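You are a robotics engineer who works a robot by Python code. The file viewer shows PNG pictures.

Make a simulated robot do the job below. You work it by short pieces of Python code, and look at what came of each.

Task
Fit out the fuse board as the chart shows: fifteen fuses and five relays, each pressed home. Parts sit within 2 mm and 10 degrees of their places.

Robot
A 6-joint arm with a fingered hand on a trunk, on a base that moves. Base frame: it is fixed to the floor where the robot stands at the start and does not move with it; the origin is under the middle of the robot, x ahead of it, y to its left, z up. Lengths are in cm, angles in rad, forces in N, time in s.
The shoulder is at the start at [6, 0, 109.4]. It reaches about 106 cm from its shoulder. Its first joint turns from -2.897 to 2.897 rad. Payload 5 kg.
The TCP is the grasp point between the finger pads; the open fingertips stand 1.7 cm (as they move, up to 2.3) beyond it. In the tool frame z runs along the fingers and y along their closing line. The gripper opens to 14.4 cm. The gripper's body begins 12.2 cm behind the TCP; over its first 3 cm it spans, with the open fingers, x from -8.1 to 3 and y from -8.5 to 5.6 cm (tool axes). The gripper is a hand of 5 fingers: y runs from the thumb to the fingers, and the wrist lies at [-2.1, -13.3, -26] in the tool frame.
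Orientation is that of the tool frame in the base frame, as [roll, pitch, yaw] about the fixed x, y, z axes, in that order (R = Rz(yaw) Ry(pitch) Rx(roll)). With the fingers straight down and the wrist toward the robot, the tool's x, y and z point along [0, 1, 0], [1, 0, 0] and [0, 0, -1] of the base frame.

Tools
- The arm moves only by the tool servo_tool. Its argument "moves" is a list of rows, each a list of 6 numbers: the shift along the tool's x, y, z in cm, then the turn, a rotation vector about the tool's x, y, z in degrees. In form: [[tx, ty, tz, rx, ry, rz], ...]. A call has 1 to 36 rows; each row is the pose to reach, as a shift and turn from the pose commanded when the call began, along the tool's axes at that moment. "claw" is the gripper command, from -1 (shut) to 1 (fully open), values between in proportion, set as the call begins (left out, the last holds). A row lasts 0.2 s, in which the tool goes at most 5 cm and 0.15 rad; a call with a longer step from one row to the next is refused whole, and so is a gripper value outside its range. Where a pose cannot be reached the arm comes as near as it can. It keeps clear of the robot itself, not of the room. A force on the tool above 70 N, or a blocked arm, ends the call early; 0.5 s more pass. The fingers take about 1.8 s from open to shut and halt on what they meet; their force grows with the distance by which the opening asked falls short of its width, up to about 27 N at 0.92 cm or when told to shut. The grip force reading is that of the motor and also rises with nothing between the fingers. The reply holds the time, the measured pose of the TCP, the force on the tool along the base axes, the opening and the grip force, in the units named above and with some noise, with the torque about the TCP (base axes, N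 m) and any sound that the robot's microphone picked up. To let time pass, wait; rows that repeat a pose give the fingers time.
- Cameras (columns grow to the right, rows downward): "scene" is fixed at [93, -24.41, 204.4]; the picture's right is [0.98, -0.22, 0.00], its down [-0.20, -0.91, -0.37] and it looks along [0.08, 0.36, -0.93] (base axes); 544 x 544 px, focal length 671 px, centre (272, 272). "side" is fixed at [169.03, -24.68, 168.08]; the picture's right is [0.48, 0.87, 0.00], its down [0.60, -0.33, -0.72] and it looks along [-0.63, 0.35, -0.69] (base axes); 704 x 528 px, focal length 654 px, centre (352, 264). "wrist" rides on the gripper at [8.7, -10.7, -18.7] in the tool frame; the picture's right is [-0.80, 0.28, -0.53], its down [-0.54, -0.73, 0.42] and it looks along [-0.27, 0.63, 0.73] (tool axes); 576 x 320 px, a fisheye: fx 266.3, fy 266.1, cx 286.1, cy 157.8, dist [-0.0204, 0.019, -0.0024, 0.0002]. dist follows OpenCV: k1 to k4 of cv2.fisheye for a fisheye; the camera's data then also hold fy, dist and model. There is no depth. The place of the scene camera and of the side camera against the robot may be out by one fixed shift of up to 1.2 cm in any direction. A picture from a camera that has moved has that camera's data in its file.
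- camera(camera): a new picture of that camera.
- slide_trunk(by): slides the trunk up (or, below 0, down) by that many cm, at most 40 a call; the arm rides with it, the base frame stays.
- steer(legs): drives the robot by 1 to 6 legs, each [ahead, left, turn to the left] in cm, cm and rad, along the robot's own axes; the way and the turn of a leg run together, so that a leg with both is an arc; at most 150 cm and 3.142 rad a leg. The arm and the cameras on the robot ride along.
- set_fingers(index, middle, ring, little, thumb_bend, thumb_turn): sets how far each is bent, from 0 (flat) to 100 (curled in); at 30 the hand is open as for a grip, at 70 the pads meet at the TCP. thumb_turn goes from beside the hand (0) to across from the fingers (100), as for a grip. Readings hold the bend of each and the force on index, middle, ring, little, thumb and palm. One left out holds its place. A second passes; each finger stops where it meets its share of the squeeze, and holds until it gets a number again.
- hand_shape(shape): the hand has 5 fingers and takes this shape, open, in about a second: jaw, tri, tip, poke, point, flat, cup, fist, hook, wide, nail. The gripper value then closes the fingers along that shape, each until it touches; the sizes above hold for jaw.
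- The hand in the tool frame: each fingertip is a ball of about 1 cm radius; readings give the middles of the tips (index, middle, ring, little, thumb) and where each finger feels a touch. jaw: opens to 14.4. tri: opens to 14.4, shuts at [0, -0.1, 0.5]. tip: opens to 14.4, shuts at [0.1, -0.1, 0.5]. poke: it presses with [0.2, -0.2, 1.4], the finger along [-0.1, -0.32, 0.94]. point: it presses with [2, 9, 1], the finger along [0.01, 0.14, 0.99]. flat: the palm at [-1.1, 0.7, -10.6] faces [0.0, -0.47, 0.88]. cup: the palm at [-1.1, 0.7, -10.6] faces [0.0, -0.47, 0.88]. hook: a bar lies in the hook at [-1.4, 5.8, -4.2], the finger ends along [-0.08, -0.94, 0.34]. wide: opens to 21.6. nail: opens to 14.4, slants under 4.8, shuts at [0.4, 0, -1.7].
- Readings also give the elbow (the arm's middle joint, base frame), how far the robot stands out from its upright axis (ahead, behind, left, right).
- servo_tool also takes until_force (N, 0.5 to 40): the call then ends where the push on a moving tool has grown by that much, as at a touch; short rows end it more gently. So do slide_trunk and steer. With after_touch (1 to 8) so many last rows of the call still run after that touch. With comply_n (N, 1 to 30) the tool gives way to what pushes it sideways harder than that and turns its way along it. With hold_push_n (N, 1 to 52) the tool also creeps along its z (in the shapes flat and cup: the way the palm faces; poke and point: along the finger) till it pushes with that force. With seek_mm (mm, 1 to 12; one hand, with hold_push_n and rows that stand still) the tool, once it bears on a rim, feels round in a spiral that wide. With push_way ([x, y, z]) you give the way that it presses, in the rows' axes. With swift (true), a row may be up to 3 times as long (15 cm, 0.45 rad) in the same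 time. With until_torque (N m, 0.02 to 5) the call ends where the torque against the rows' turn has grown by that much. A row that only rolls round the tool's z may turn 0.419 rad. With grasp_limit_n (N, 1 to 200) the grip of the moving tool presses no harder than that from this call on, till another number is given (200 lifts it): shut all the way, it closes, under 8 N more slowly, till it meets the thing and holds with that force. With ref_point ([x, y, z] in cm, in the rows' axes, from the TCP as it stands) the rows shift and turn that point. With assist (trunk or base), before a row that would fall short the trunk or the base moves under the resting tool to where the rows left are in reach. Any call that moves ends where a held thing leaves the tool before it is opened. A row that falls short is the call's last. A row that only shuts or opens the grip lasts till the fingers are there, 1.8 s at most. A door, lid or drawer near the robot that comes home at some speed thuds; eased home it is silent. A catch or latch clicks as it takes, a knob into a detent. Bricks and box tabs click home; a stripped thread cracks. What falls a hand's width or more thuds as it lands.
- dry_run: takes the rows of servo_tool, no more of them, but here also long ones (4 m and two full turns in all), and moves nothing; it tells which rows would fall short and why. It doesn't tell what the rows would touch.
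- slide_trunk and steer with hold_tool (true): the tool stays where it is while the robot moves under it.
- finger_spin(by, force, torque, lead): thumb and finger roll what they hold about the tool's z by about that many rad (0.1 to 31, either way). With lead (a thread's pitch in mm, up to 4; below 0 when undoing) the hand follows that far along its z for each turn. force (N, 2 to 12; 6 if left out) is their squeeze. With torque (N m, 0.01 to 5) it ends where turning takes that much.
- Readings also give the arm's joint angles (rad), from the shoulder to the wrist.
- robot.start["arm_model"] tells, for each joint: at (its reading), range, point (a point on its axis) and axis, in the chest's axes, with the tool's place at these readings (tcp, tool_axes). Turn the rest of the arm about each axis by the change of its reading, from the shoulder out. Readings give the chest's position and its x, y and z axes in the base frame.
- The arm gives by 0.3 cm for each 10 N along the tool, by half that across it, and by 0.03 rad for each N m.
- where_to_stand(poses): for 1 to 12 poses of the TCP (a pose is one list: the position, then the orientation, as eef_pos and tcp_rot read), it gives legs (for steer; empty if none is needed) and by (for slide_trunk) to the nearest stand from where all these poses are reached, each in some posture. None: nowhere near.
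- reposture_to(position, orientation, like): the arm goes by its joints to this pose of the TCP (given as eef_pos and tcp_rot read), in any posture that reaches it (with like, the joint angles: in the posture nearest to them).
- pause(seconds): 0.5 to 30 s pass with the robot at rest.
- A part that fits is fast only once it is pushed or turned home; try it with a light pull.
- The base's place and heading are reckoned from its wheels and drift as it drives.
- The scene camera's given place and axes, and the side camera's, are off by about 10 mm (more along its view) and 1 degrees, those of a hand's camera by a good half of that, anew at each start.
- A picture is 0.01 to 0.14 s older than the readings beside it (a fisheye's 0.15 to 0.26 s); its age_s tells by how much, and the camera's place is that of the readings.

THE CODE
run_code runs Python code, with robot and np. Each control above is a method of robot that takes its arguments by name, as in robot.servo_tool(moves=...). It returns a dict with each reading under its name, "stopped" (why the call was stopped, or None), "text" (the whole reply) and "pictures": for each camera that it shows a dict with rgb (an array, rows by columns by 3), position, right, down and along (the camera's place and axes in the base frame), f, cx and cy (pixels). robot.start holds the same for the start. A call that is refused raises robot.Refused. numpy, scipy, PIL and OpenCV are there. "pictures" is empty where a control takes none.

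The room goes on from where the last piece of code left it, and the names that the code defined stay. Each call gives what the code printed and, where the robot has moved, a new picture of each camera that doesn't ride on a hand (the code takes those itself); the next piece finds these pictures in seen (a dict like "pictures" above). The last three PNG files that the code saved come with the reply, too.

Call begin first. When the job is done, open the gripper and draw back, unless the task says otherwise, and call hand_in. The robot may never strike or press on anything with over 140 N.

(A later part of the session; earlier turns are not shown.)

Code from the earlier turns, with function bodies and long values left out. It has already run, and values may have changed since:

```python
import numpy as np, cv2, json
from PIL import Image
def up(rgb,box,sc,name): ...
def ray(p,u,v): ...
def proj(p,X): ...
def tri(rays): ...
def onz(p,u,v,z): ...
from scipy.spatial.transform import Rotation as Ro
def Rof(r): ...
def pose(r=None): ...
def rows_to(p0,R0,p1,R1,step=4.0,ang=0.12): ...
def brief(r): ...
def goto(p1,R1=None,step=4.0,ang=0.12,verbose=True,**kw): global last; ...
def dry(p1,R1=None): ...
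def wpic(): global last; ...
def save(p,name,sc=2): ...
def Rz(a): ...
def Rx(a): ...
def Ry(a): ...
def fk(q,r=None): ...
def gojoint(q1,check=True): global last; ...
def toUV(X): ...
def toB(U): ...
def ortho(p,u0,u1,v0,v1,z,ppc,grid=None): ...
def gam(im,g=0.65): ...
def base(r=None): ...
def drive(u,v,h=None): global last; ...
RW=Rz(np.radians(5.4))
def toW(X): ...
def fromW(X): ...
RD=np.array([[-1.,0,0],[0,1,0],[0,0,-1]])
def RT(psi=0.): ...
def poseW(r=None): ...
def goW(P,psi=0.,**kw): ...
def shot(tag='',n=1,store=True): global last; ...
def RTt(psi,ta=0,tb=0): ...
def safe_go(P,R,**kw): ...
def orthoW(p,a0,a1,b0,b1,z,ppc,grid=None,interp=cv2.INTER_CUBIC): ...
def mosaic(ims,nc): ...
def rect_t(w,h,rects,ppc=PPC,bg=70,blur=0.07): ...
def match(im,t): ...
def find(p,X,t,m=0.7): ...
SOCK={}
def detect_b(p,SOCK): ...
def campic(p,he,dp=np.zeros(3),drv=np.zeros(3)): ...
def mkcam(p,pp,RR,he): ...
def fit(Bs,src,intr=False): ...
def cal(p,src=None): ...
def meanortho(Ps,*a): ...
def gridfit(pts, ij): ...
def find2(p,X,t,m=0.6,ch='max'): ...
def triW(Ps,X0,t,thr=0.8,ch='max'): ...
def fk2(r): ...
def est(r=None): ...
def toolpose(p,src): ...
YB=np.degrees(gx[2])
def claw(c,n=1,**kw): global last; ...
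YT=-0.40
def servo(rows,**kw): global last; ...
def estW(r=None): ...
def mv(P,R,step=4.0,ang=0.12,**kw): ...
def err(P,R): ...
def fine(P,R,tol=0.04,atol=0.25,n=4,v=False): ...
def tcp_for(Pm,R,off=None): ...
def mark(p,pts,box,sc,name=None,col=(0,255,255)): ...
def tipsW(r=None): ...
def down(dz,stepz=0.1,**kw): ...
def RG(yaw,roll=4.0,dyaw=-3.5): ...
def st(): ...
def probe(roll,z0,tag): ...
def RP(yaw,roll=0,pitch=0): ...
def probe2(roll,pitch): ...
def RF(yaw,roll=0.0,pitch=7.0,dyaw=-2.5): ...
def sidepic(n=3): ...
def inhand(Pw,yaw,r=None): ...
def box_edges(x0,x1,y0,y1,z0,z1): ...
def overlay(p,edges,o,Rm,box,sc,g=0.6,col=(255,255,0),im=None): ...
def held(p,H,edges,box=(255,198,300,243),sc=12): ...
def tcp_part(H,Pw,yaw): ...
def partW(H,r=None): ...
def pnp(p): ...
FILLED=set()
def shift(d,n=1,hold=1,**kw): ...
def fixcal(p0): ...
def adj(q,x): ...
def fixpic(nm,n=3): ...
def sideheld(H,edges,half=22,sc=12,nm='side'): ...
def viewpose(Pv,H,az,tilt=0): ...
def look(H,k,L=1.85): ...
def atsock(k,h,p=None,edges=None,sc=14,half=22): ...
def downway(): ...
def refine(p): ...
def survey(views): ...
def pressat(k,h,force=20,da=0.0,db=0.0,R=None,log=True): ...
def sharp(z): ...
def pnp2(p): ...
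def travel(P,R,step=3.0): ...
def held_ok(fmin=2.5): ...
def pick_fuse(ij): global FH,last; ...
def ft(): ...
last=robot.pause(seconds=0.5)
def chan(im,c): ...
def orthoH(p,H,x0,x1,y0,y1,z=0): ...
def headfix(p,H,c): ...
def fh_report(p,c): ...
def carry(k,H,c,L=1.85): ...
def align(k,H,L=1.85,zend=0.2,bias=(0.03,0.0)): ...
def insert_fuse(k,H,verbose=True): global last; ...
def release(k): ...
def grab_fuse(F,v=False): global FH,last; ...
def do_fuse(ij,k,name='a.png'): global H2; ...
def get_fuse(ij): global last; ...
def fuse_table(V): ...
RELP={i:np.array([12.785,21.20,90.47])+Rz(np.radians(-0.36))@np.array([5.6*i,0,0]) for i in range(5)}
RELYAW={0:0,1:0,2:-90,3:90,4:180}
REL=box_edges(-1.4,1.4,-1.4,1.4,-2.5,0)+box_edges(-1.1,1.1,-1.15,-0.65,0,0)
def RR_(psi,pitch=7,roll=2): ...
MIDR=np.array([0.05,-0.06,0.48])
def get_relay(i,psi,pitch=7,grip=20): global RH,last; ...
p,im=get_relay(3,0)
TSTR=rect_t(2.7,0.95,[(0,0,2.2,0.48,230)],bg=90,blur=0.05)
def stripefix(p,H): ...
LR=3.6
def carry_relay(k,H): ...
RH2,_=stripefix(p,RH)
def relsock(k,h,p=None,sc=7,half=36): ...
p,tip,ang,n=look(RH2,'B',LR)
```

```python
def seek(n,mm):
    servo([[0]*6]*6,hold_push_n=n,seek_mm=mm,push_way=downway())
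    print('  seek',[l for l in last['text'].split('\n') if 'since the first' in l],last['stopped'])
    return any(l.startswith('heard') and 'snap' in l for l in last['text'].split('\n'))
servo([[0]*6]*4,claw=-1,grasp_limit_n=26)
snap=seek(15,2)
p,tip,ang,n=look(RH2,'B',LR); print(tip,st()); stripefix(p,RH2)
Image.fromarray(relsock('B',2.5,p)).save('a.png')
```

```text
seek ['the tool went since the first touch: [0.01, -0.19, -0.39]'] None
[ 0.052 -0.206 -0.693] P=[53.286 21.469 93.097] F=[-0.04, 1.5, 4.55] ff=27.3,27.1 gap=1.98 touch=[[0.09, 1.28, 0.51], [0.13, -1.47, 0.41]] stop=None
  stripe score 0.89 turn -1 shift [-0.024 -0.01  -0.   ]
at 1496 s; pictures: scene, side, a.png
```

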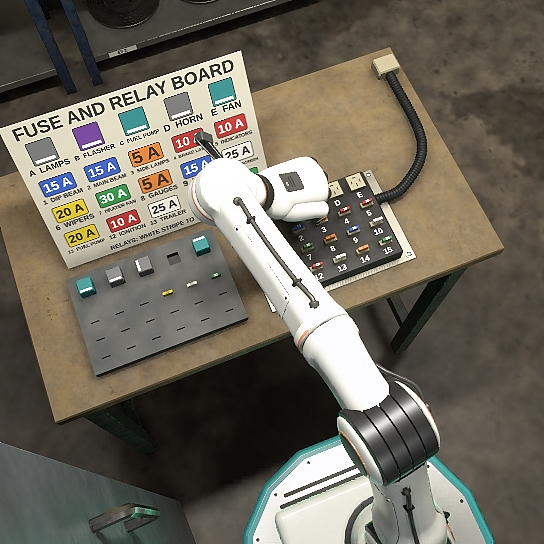

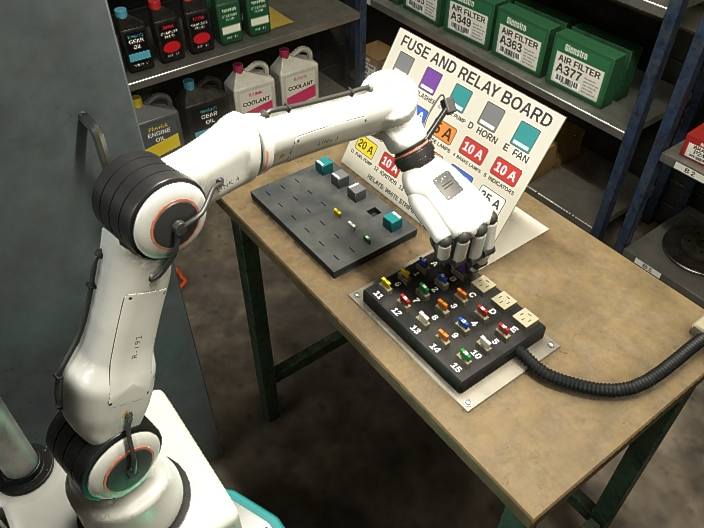

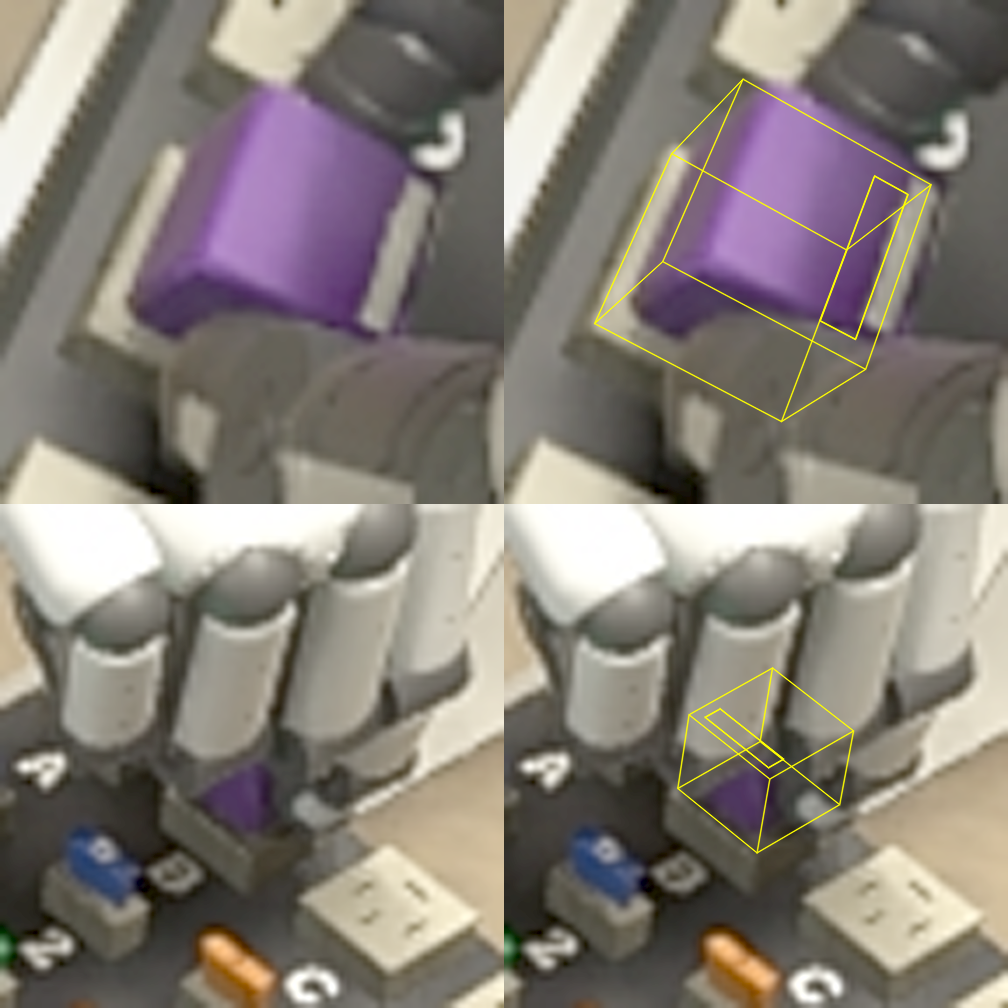

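```python
print(ang)
Pt,Rt=tcp_part(RH2,SOCK['B']+[0,0,LR+tip[2]],YB)
p0,R0_=est(); rv=np.degrees(Ro.from_matrix(R0_.T@Rt).as_rotvec()); dd=R0_.T@RW@np.array([-0.03,0.15,0])
servo([np.r_[dd*i/3,rv*i/3] for i in (1,2,3,3)]); p,tip,ang,n=look(RH2,'B',LR); print(tip,ang,st())
for i in range(6):
    down(0.2,0.05); snd='snap' in last['text']; p,tip,ang,n=look(RH2,'B',LR); print(tip,st()[26:]); 
    if snd or last['mean force'][2]>17: break
stripefix(p,RH2)
Image.fromarray(relsock('B',2.5,p)).save('a.png')
```

```text
[ 1.482 -0.656  2.762]
[-0.05  -0.101 -0.659] [-0.199 -0.149  0.323] P=[53.202 21.674 93.161] F=[1.16, 1.55, 4.56] ff=28.2,26.6 gap=1.95 touch=[[0.17, 1.3, 0.58], [-0.07, -1.53, 0.35]] stop=None
[ 0.003 -0.096 -0.713] =[-1.06, 0.23, 8.51] ff=27.7,27.9 gap=1.95 touch=[[0.11, 1.33, 0.61], [0.06, -1.5, 0.37]] stop=None
[-0.01  -0.091 -0.703] =[-0.4, 0.29, 11.92] ff=28.0,28.4 gap=1.97 touch=[[0.07, 1.3, 0.65], [-0.03, -1.52, 0.42]] stop=None
[ 0.097 -0.074 -0.847] =[0.77, -1.84, 14.08] ff=28.8,28.1 gap=2.05 touch=[[0.9, 1.18, 0.61], [0.46, -1.52, 0.37]] stop=None
[ 0.047 -0.513 -0.887] =[3.17, -12.7, 15.9] ff=30.4,28.9 gap=2.08 touch=[[1.03, 1.19, 0.54], [0.46, -1.45, 0.42]] stop=None
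[ 0.09  -0.485 -0.953] =[3.26, -13.13, 19.44] ff=31.0,29.5 gap=2.12 touch=[[1.05, 1.22, 0.61], [0.52, -1.45, 0.37]] stop=None
Traceback (most recent call last):
  File "code79", line 9, in <module>
    stripefix(p,RH2)
    ~~~~~~~~~^^^^^^^
  File "code76", line 10, in stripefix
    sc_,a,d,Hq=best
    ^^^^^^^^^^
TypeError: cannot unpack non-iterable NoneType object
at 1505 s; pictures: scene, side
```

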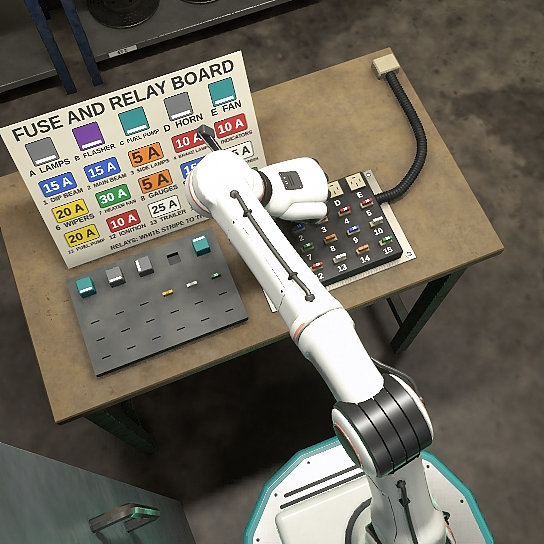

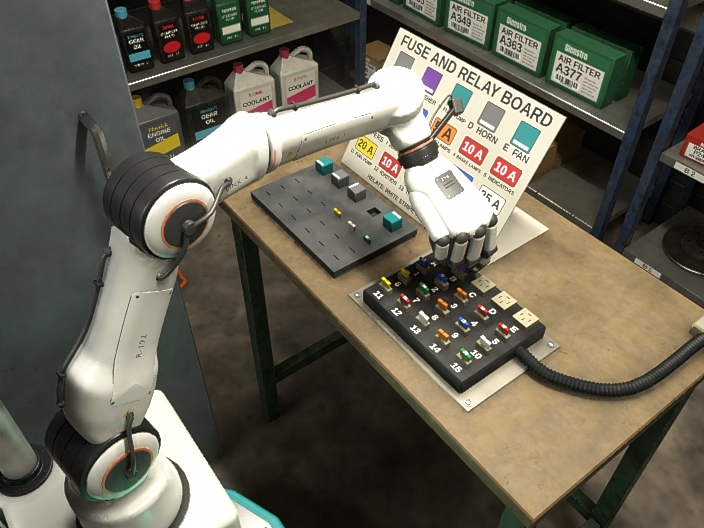

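```python
im0=relsock('B',2.8)
for i in range(3):
    shift([0,-0.12,0.22],3); last=robot.pause(seconds=0.5); print(st(),ft())
    if last['mean force'][2]<5: break
p,tip,ang,n=look(RH2,'B',LR); print(tip,ang,st())
Image.fromarray(np.hstack([im0[:,504:],relsock('B',2.8,p)])).save('a.png')
```

```text
P=[53.365 21.256 92.819] F=[2.03, -9.43, 15.58] ff=30.3,29.2 gap=2.1 touch=[[1.06, 1.16, 0.61], [0.47, -1.5, 0.45]] stop=None ([1.09, 1.91, 0.57], [0.5, -2.32, 0.38], 26.4)
P=[53.268 21.254 92.927] F=[2.33, -6.25, 12.01] ff=30.1,28.1 gap=2.1 touch=[[1.01, 1.14, 0.62], [0.54, -1.5, 0.39]] stop=None ([1.09, 1.91, 0.57], [0.5, -2.32, 0.38], 26.1)
P=[53.373 21.172 92.968] F=[1.71, -2.89, 8.07] ff=29.4,28.0 gap=2.1 touch=[[1.13, 1.22, 0.71], [0.59, -1.56, 0.39]] stop=None ([1.09, 1.91, 0.57], [0.5, -2.32, 0.38], 26.0)
[ 0.103 -0.613 -0.814] [-0.287  0.017 -0.533] P=[53.373 21.172 92.968] F=[1.55, -2.92, 8.1] ff=29.3,28.0 gap=2.1 touch=[[1.06, 1.28, 0.53], [0.57, -1.53, 0.37]] stop=None
at 1510 s; pictures: scene, side, a.png
```

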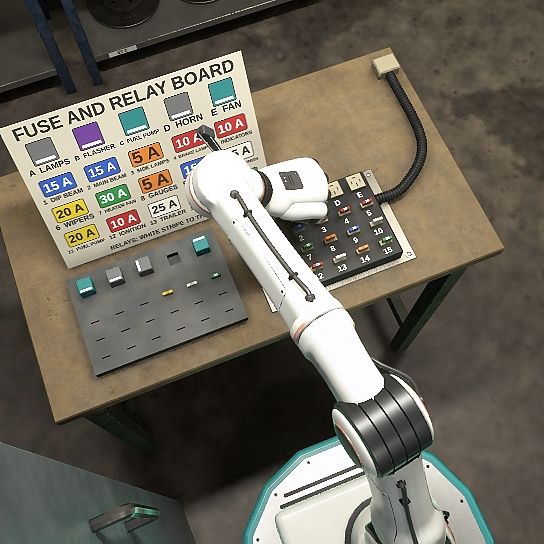

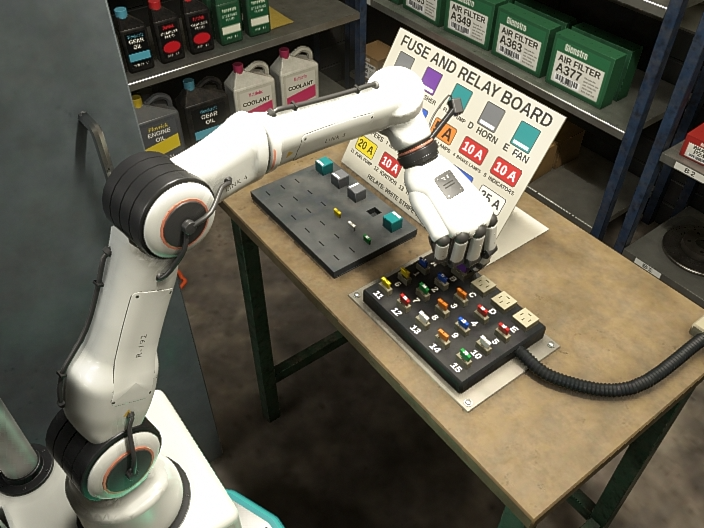

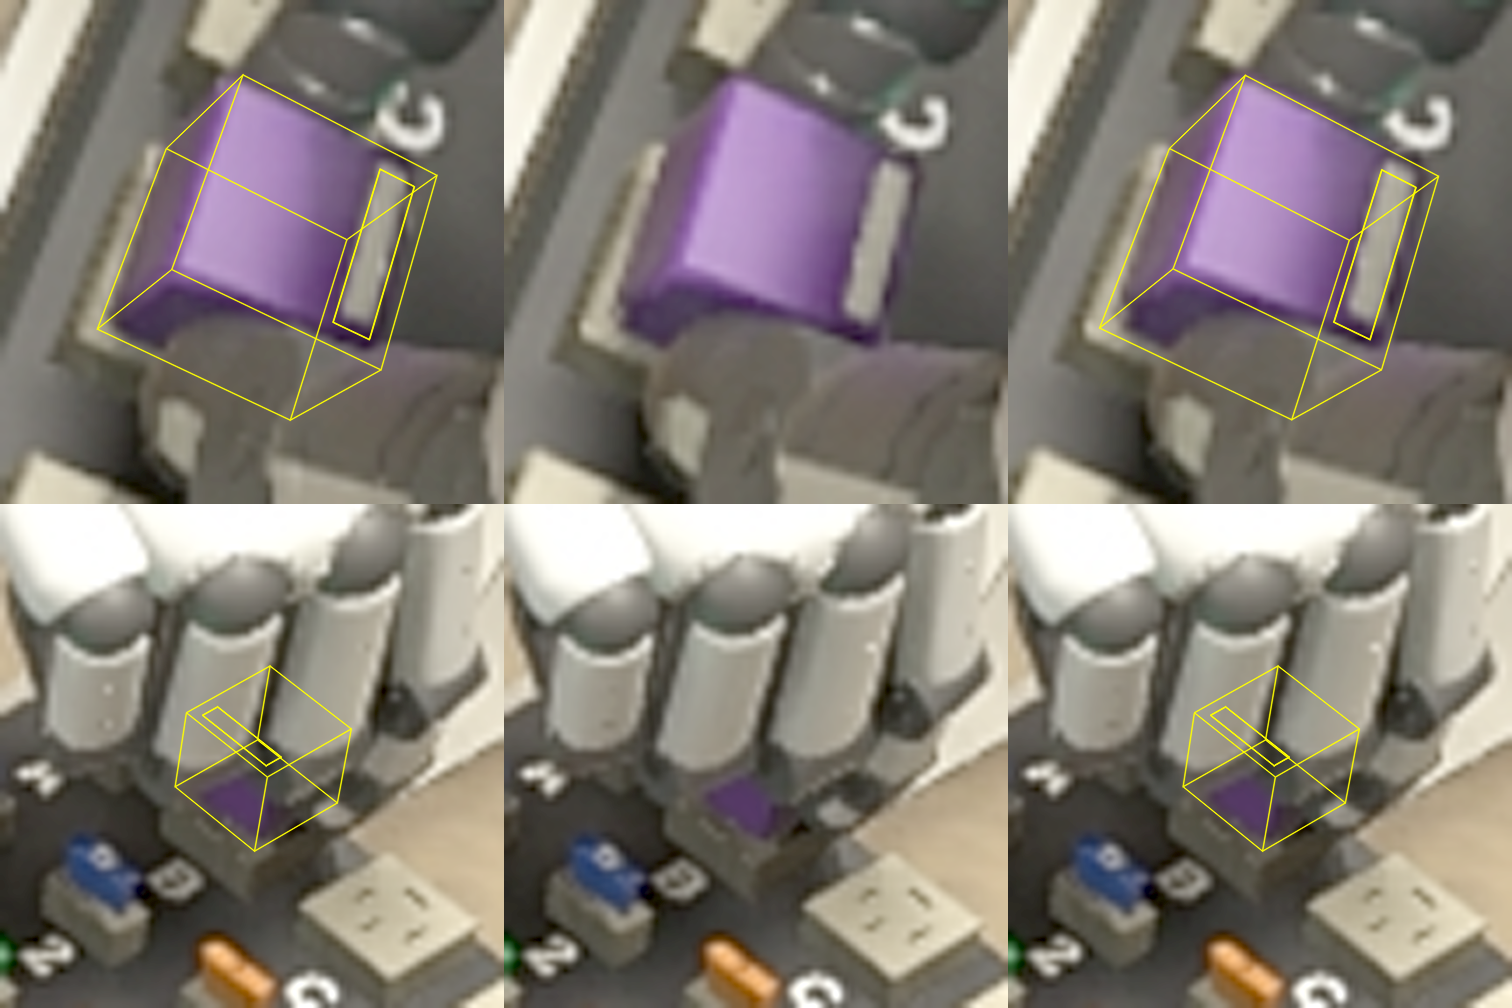

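```python
shift([0,-0.08,0.25],3); print(st())
servo([[0]*6]*4,claw=-0.4,grasp_limit_n=200); print(st(),ft())
down(-4.5,0.4); FILLED.add('B')
mv([58,17,100],RT(0),step=2,ang=0.1)
def relay_meas(V,k,h=2.6):
    X0,n,e=triW(V,SOCK[k]+Rz(np.radians(YB))@np.array([0,-0.9,h]),TSTR,thr=0.7,ch='min')
    return X0-SOCK[k]-[0,-0.9,0],n,np.round(e,3)
V=survey([([55,22,99],(0,0,0)),([62,22,98],(0,0,0)),([70,20,98],(0,0,0)),([64,12,99],(-50,0,0)),([60,24,100],(0,12,0))])
print(relay_meas(V,'B',2.8))
Image.fromarray(mosaic([relsock('B',2.5,v,sc=6,half=32)[:384] for v in V[:4]],2)).save('a.png')
```

```text
P=[53.353 21.149 93.003] F=[2.2, -2.0, 4.7] ff=28.9,27.3 gap=2.09 touch=[[1.04, 1.18, 0.52], [0.59, -1.61, 0.39]] stop=None
P=[53.392 21.073 93.045] F=[0.06, 0.16, 0.52] ff=0.0,0.0 gap=4.41 touch=None stop=None ([0.11, 3.2, 0.64], [0.04, -3.29, 0.42], 0.0)
(array([-0.007, -0.028,  2.79 ]), 5, np.float64(0.014))
at 1531 s; pictures: scene, side, a.png
```

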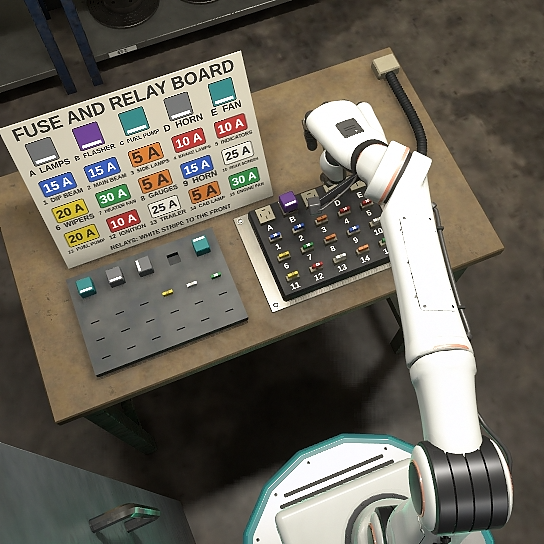

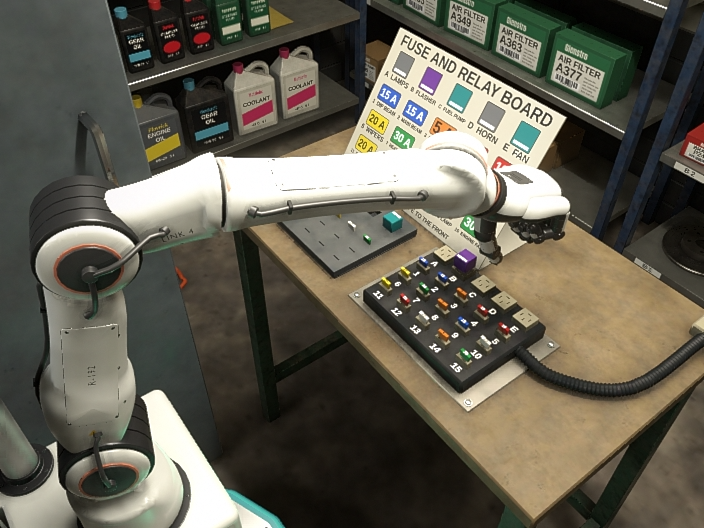

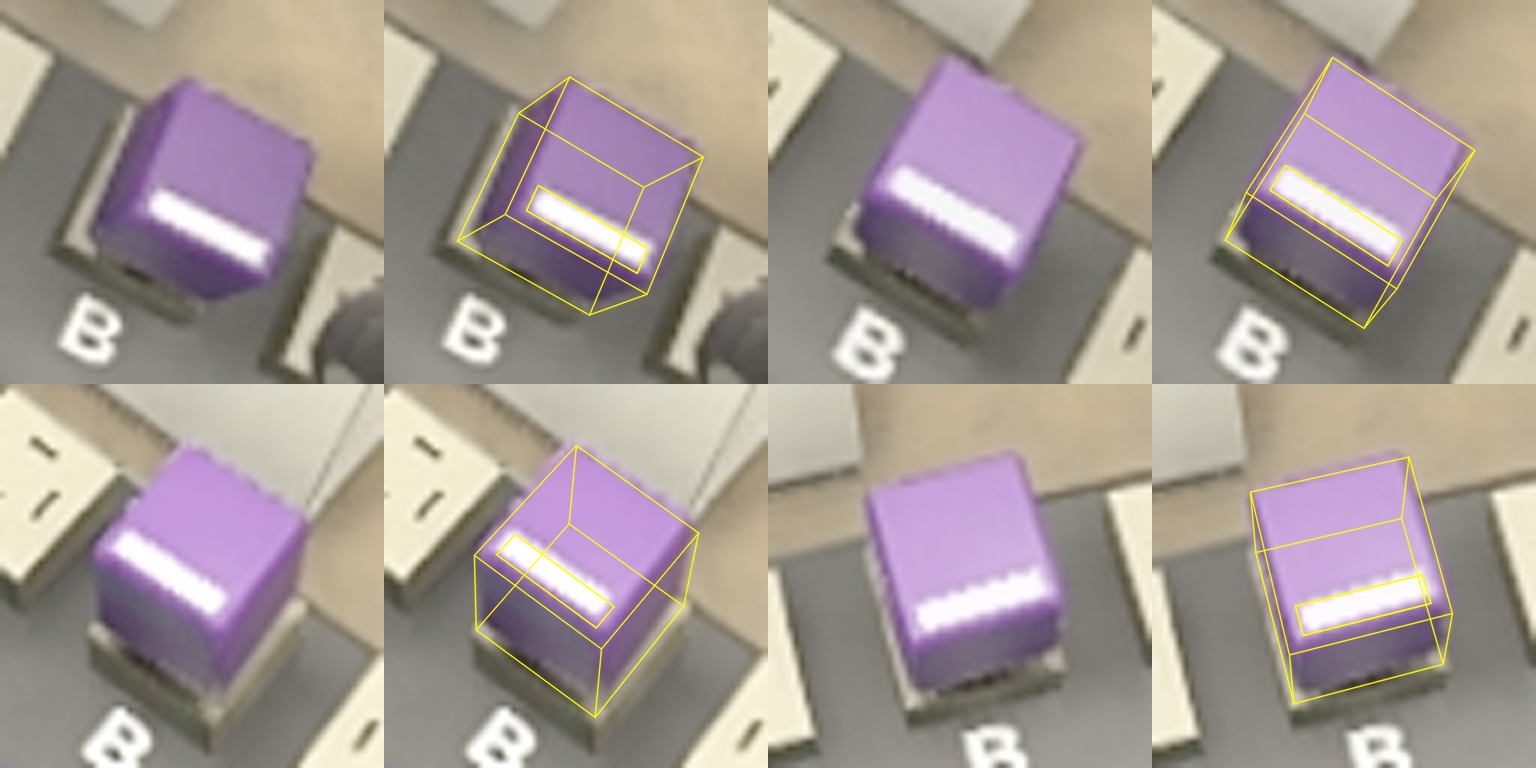

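```python
def to_shape(sh):
    global last
    if last['shape']!=sh:
        P0,_=estW()
        if P0[2]<99 or P0[1]>18: mv([P0[0],P0[1],max(P0[2],99.5)],est()[1]); mv([P0[0],min(P0[1],17),max(P0[2],99.5)],est()[1])
        last=robot.hand_shape(shape=sh); last=robot.pause(seconds=1.0)
to_shape('poke'); PK=np.array(last['fingertips'][0]); print(PK)
RPK=RW@Rx(np.radians(17))@Ry(np.radians(6))@RD
def press(k,h,fmax,da=0.,db=0.,log=True,after=1):
    global last
    Pt=tcp_for(SOCK[k]+[da,db,h+1.15+0.6],RPK,PK)
    P0,_=estW(); zt=max(Pt[2]+1.2,P0[2]); mv([Pt[0],Pt[1],zt],RPK,step=2.5,ang=0.1); mv(Pt+[0,0,0.3],RPK,step=1); fine(Pt+[0,0,0.2],RPK,tol=0.08,atol=0.5,n=2); down(0.2,0.1)
    down(1.3,0.1,until_force=3); snap=False; n=0
    for i in range(16):
        last=r=robot.pause(seconds=0.5); snap|='snap' in r['text']
        p,RR=est(); c=toW(p+RR@np.array(r['fingertips'][0]))-SOCK[k]; t=r.get('touch')
        line=f"  {k} centre {c} F {r['mean force']} touch {None if not t or not t[0] else toW(p+RR@np.array(t[0]))-SOCK[k]}"
        if log: print(line)
        if r['mean force'][2]>fmax or (snap and r['mean force'][2]>0.7*fmax) or np.hypot(*r['mean force'][:2])>9: break
        down(0.25,0.05); snap|='snap' in last['text']
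    if not log: print(line,'snap' if snap else '')
    down(-2.6,0.4); return snap
print(press('B',2.8,40,db=-0.45))
```

```text
[0.29 0.   0.35]
  B centre [ 0.009 -0.539  3.866] F [-0.04, -0.1, -0.07] touch None
  B centre [ 0.103 -0.496  3.866] F [0.56, 0.21, 4.41] touch [ 0.225 -0.093  2.914]
  B centre [-0.05  -0.238  3.816] F [0.36, -1.59, 7.49] touch [0.119 0.368 2.892]
  B centre [-0.027 -0.043  3.753] F [-0.21, -0.98, 12.91] touch [-0.082  0.53   2.812]
  B centre [-0.082 -0.836  3.848] F [0.08, 4.63, 13.12] touch [-0.164 -0.5    2.771]
  B centre [-0.082 -1.198  3.718] F [0.18, 3.72, 17.88] touch [ 0.379 -0.692  2.668]
  B centre [-0.082 -1.403  3.789] F [0.28, 1.39, 21.64] touch [-0.004 -0.922  2.55 ]
  B centre [-0.152 -1.254  3.614] F [-0.93, 3.04, 24.26] touch [-0.243 -0.947  2.561]
  B centre [-0.057 -1.211  3.656] F [0.01, 3.13, 28.47] touch [-0.113 -0.821  2.583]
  B centre [-0.104 -1.241  3.554] F [-1.18, 3.56, 33.06] touch [-0.225 -0.81   2.46 ]
   SOUND ['heard: snap']
  B centre [-0.04  -1.322  3.461] F [-1.82, 3.88, 36.97] touch [-0.106 -0.799  2.539]
True
at 1563 s; pictures: scene, side
```

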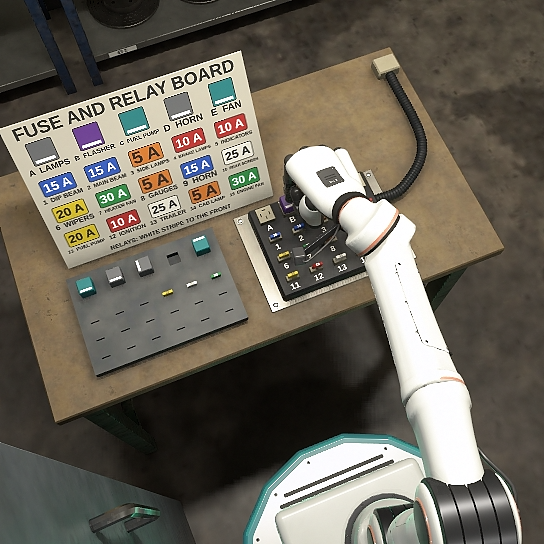

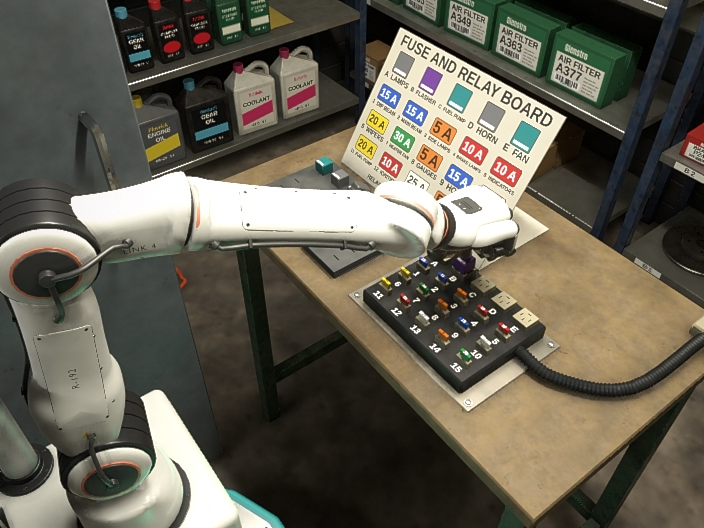

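```python
mv([56,19,100],RT(0),step=2)
V=survey([([55,22,99],(0,0,0)),([62,22,98],(0,0,0)),([70,20,98],(0,0,0)),([64,12,99],(-50,0,0))])
print(relay_meas(V,'B',2.5))
to_shape('tip'); servo([[0]*6]*2,claw=-0.43,grasp_limit_n=200)
def chart_clear(P,R):
    # distance of the hand's outline points from the chart's plane (W frame)
    pts=np.array([[x,y,z] for x,z in [(-2.6,-3.8),(-5.0,-4.8),(-7.2,-6.0),(-8.2,-9),(-8.2,-18),(3.4,-5),(3.4,-18),(1.2,1.5),(-1.2,1.5)] for y in (-7,0,5.8)]+[[11,-10.7,-16],[11,-10.7,-21]])
    Xw=np.array(P)+pts@(RW.T@R).T
    n=np.array([0,-25.9,14.9]); n/=np.linalg.norm(n)
    return ((Xw-[30,27.3,86.4])@n).min()
for pitch in (0,-7,-12):
    R_=RR_(90+YT,pitch); print(pitch,chart_clear(tcp_for([RELP[4][0],RELP[4][1],89.6],R_,MIDR),R_))
R_=RR_(90+YT,-10)
mv([40,15,101],RT(20),step=3); mv(tcp_for([RELP[4][0],RELP[4][1]-2,98],R_,MIDR),R_,step=2,ang=0.1); print(st(),last['joint angles'])
up(fixpic('side')['rgb'],(300,100,520,300),5,'a.png')
```

```text
(array([-0.017, -0.256,  2.388]), 4, np.float64(0.018))
0 3.872951398555222
-7 5.020726605411736
-12 5.31490219546513
P=[35.138 19.022 98.63 ] F=[-0.9, 0.7, -0.3] ff=0.0,0.0 gap=4.04 touch=None stop=None [0.009, 0.34, 0.0, 1.285, 0.194, 1.674, -2.238]
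at 1583 s; pictures: scene, side, a.png
```

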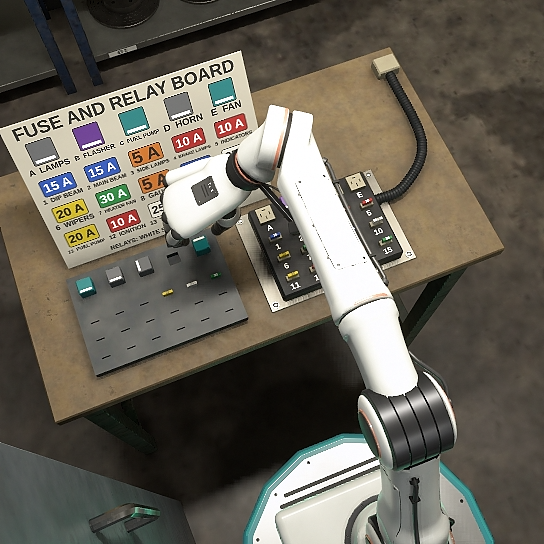

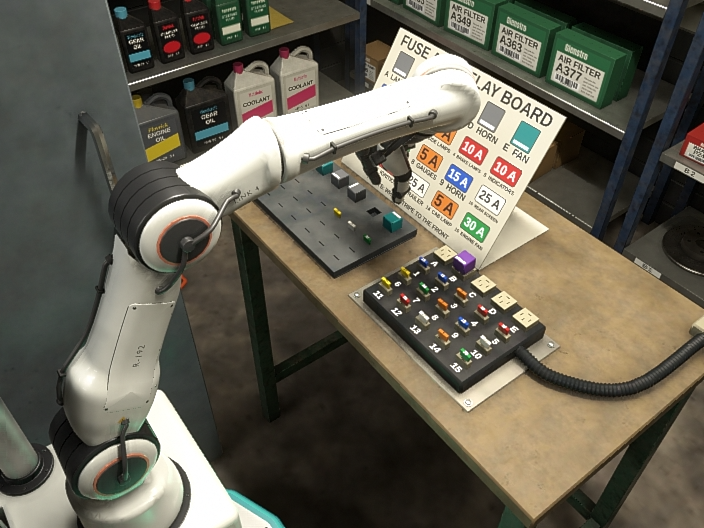

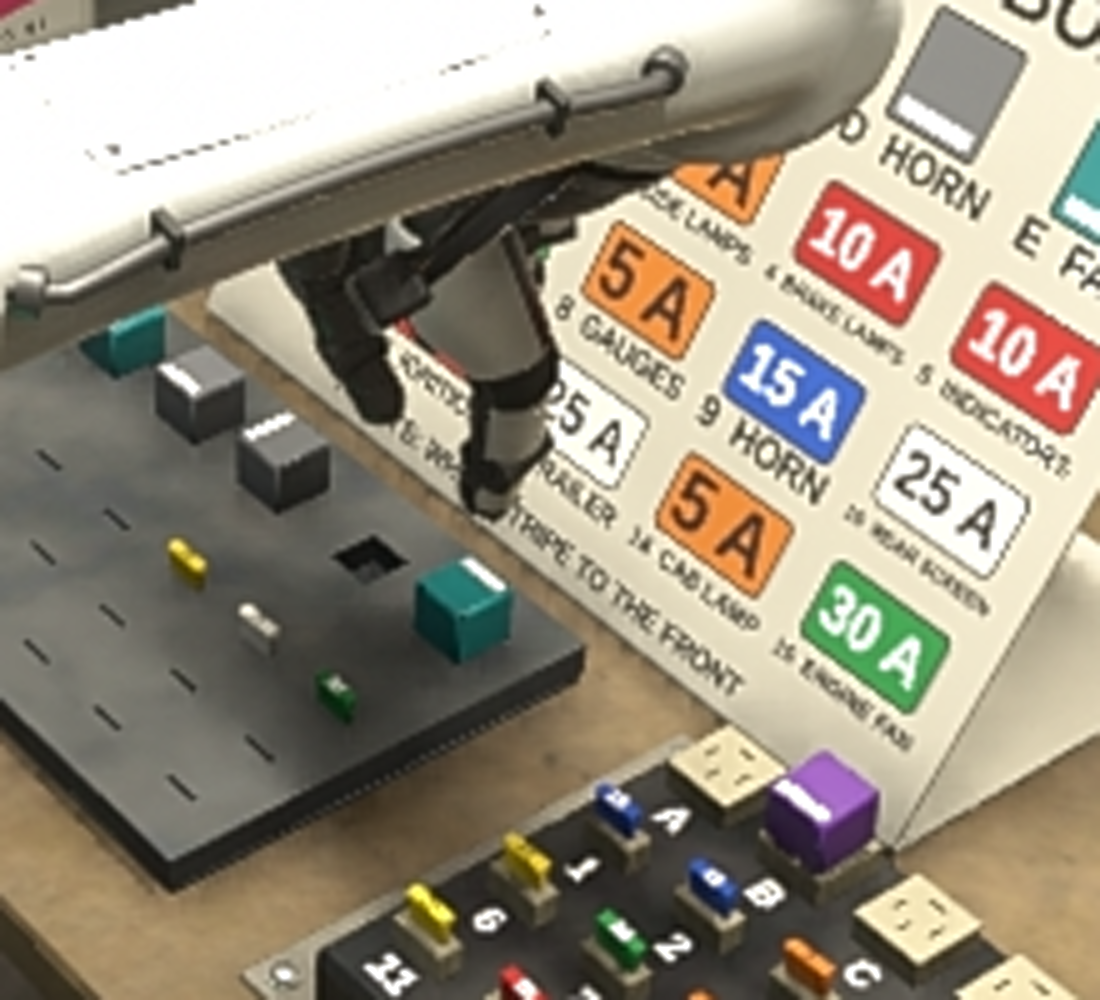

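```python
p,im=get_relay(4,90,pitch=0); Image.fromarray(im).save('a.png')
RH2,sc_=stripefix(p,RH)
```

```text
shut P=[35.195 21.065 90.024] F=[-0.03, 0.13, 0.24] ff=4.7,4.9 gap=2.48 touch=[[0.16, 1.3, 0.48], [-0.02, -1.36, 0.44]] stop=None ([0.08, 2.13, 0.59], [-0.01, -2.49, 0.4], 6.3)
  firm P=[35.192 21.063 90.022] F=[0.25, -0.46, 0.26] ff=18.4,18.3 gap=2.27 touch=[[0.09, 1.4, 0.51], [0.14, -1.4, 0.36]] stop=None ([0.08, 2.13, 0.59], [-0.04, -2.22, 0.36], 20.0)
  in hand [ 0.005  0.024 -0.448]
  lift P=[35.197 20.988 90.692] F=[-0.34, -0.08, -0.55] ff=18.2,18.3 gap=2.27 touch=[[0.13, 1.36, 0.53], [0.03, -1.4, 0.38]] stop=None
  lift P=[35.222 21.059 92.028] F=[0.17, 0.33, -0.43] ff=18.3,18.3 gap=2.32 touch=[[0.07, 1.47, 0.5], [0.08, -1.34, 0.38]] stop=None ([0.08, 2.13, 0.59], [0.06, -2.16, 0.44], 20.1)
  stripe score 0.57 turn 5 shift [-0.028  0.032  0.   ]
at 1601 s; pictures: scene, side, a.png
```

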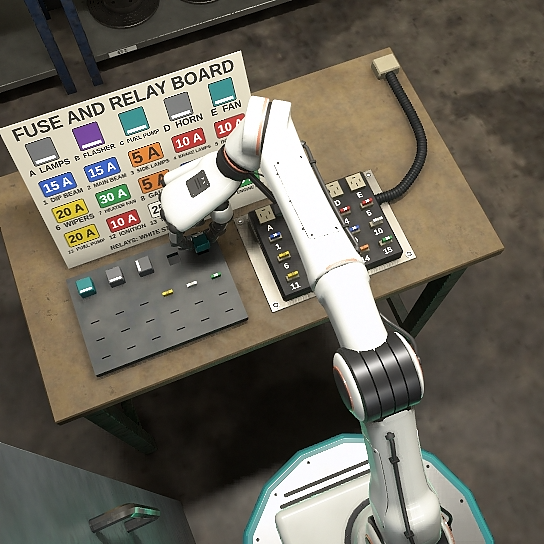

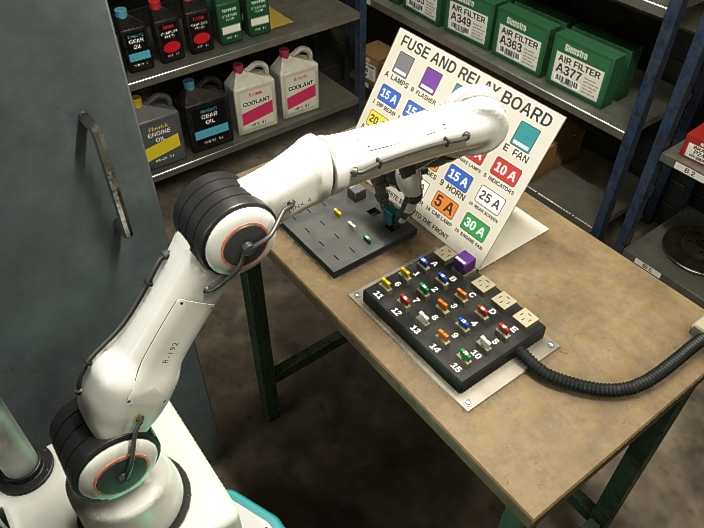

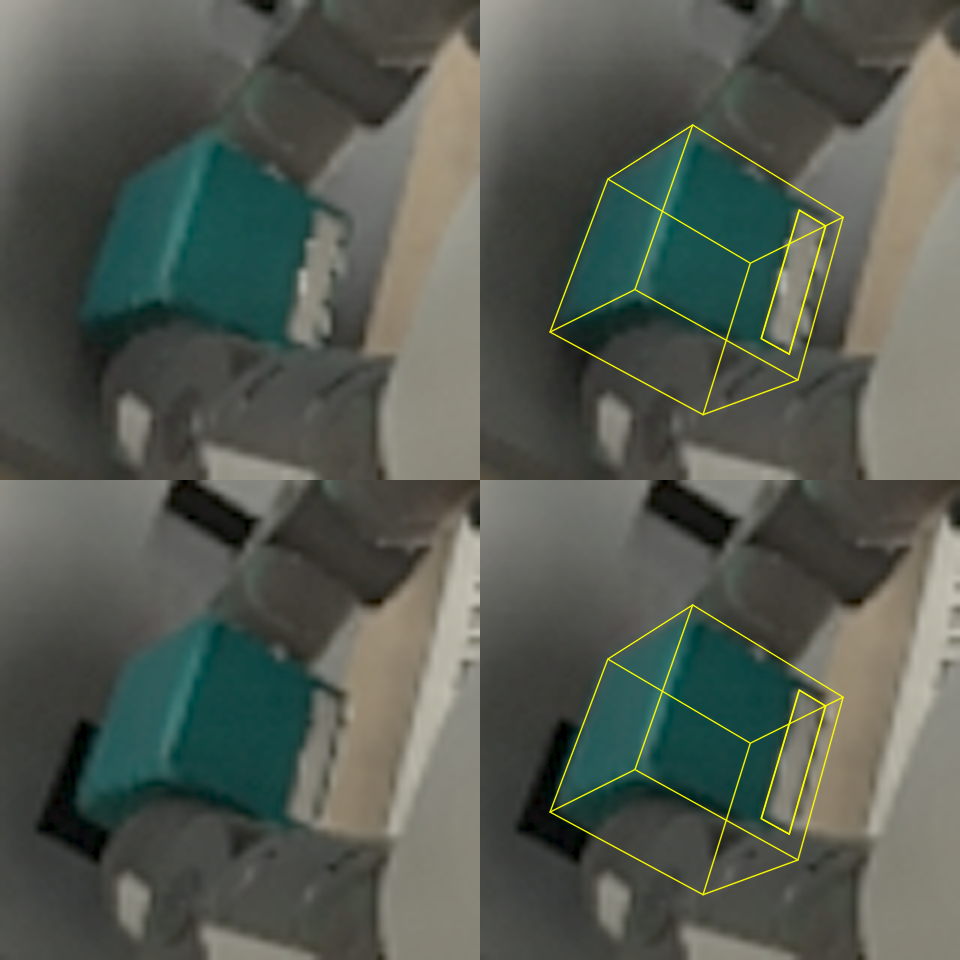

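```python
import inspect
st()
print(RH,RH2)
```

```text
(array([ 0.005,  0.024, -0.448]), array([[-0.   ,  1.   ,  0.003],
       [ 0.999, -0.   ,  0.036],
       [ 0.036,  0.003, -0.999]])) (array([ 0.038, -0.004, -0.449]), array([[-0.   ,  1.   ,  0.003],
       [ 0.999, -0.   ,  0.036],
       [ 0.036,  0.003, -0.999]]))
at 1601 s; pictures: none, as the robot has not moved
```

```python
print(st(),ft())
Pt,Rt=tcp_part(RH2,SOCK['E']+[0,0,LR+1.0],YB)
print(Pt, (RW.T@Rt).round(2), (RW.T@est()[1]).round(2), (RW.T@RR_(-90,0)).round(2))
print('clear',chart_clear(Pt-[0,0,2.5],Rt))
P0,R0=estW(); 
mv([P0[0],P0[1],98.5],est()[1],step=1.0); assert held_ok(5)
mv([P0[0]+3,16,99.5],est()[1],step=2.0); assert held_ok(5)
mv([52,15,99.5],RR_(0,0),step=2,ang=0.08); print(st(),ft(),last['joints'] if 'joints' in last else list(last.keys()))
p0,R0_=est(); rows=rows_to(p0,R0_,fromW([Pt[0],Pt[1]-3,99]),Rt,2,0.08)
print(robot.dry_run(moves=[list(map(float,r)) for r in rows])['text'])
```

```text
P=[35.222 21.059 92.028] F=[0.17, 0.33, -0.43] ff=18.3,18.3 gap=2.32 touch=[[0.07, 1.47, 0.5], [0.08, -1.34, 0.38]] stop=None ([0.08, 2.13, 0.59], [0.06, -2.16, 0.44], 20.1)
[67.354 21.914 94.782] [[ 0.01  1.    0.04]
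 [ 1.   -0.01  0.  ]
 [ 0.    0.04 -1.  ]] [[-0.01 -1.   -0.04]
 [-1.    0.01 -0.  ]
 [ 0.    0.04 -1.  ]] [[-0.    1.    0.03]
 [ 1.    0.    0.  ]
 [ 0.    0.03 -1.  ]]
clear 5.652192989089983
P=[51.949 15.081 99.555] F=[-0.1, -0.3, -0.4] ff=18.2,18.1 gap=2.32 touch=[[0.04, 1.42, 0.52], [0.08, -1.39, 0.36]] stop=None ([0.08, 2.13, 0.59], [0.06, -2.16, 0.44], 19.9) ['stopped', 'text', 'clock', 'eef_pos', 'tcp_rot', 'ft_force', 'wrist_torque', 'finger_gap', 'finger_force', 'shape', 'bend', 'finger forces', 'fingertips', 'touch', 'joint angles', 'elbow', "joints allow a turn about the tool's z of", 'trunk travel left (down, up)', 'robot x, y, heading', 'stands out', 'chest position', 'chest axes', 'pictures']
every row is in reach
fingertips at the last pose, as now bent (base frame): [[124.7, 31.6, 98.5], [122.0, 30.0, 107.3], [121.8, 27.6, 108.3], [121.8, 25.9, 109.0], [120.4, 31.2, 98.6]]
at 1608 s; pictures: scene, side
```

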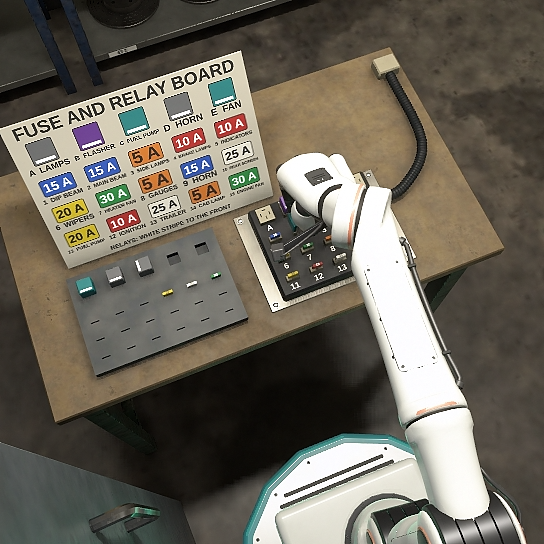

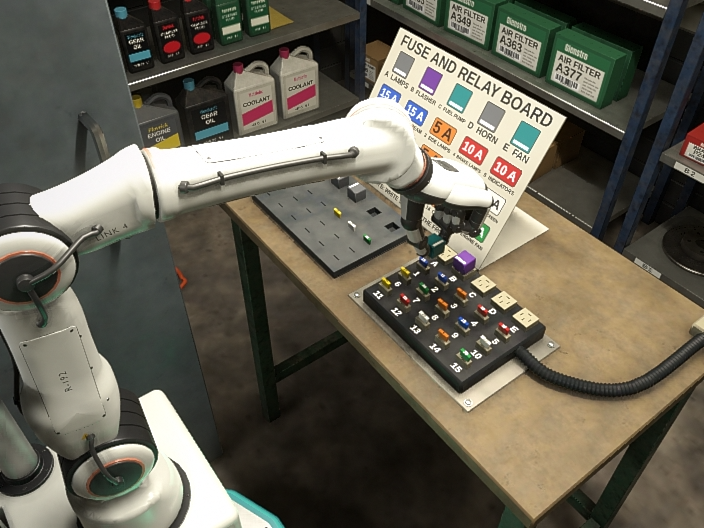

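```python
carry_relay('E',RH2); print(st(),ft())
p,tip,ang,n=look(RH2,'E',LR); print(tip,ang,n)
p,tip=align('E',RH2,LR,zend=0.25,bias=(0,0))
from PIL import Image
im1=held(p,RH2,REL,(245,175,325,255),6)
Image.fromarray(im1).save('a.png')
Image.fromarray(p['rgb']).resize((1152,640),Image.LANCZOS).save('b.png')
```

```text
P=[67.314 21.96  94.782] F=[-0.6, 0.1, -0.8] ff=18.2,18.3 gap=2.32 touch=[[0.1, 1.44, 0.55], [0.15, -1.44, 0.39]] stop=None ([0.08, 2.13, 0.59], [0.06, -2.16, 0.44], 20.3)
[0.003 0.055 0.986] [-0.055 -0.027  0.055] 1
  aligned 2 tip [-0.016 -0.02   0.344] ang [-0.064 -0.024  0.13 ] n 0 F [0.2, 0.04, -0.58]
at 1620 s; pictures: scene, side, a.png, b.png
```

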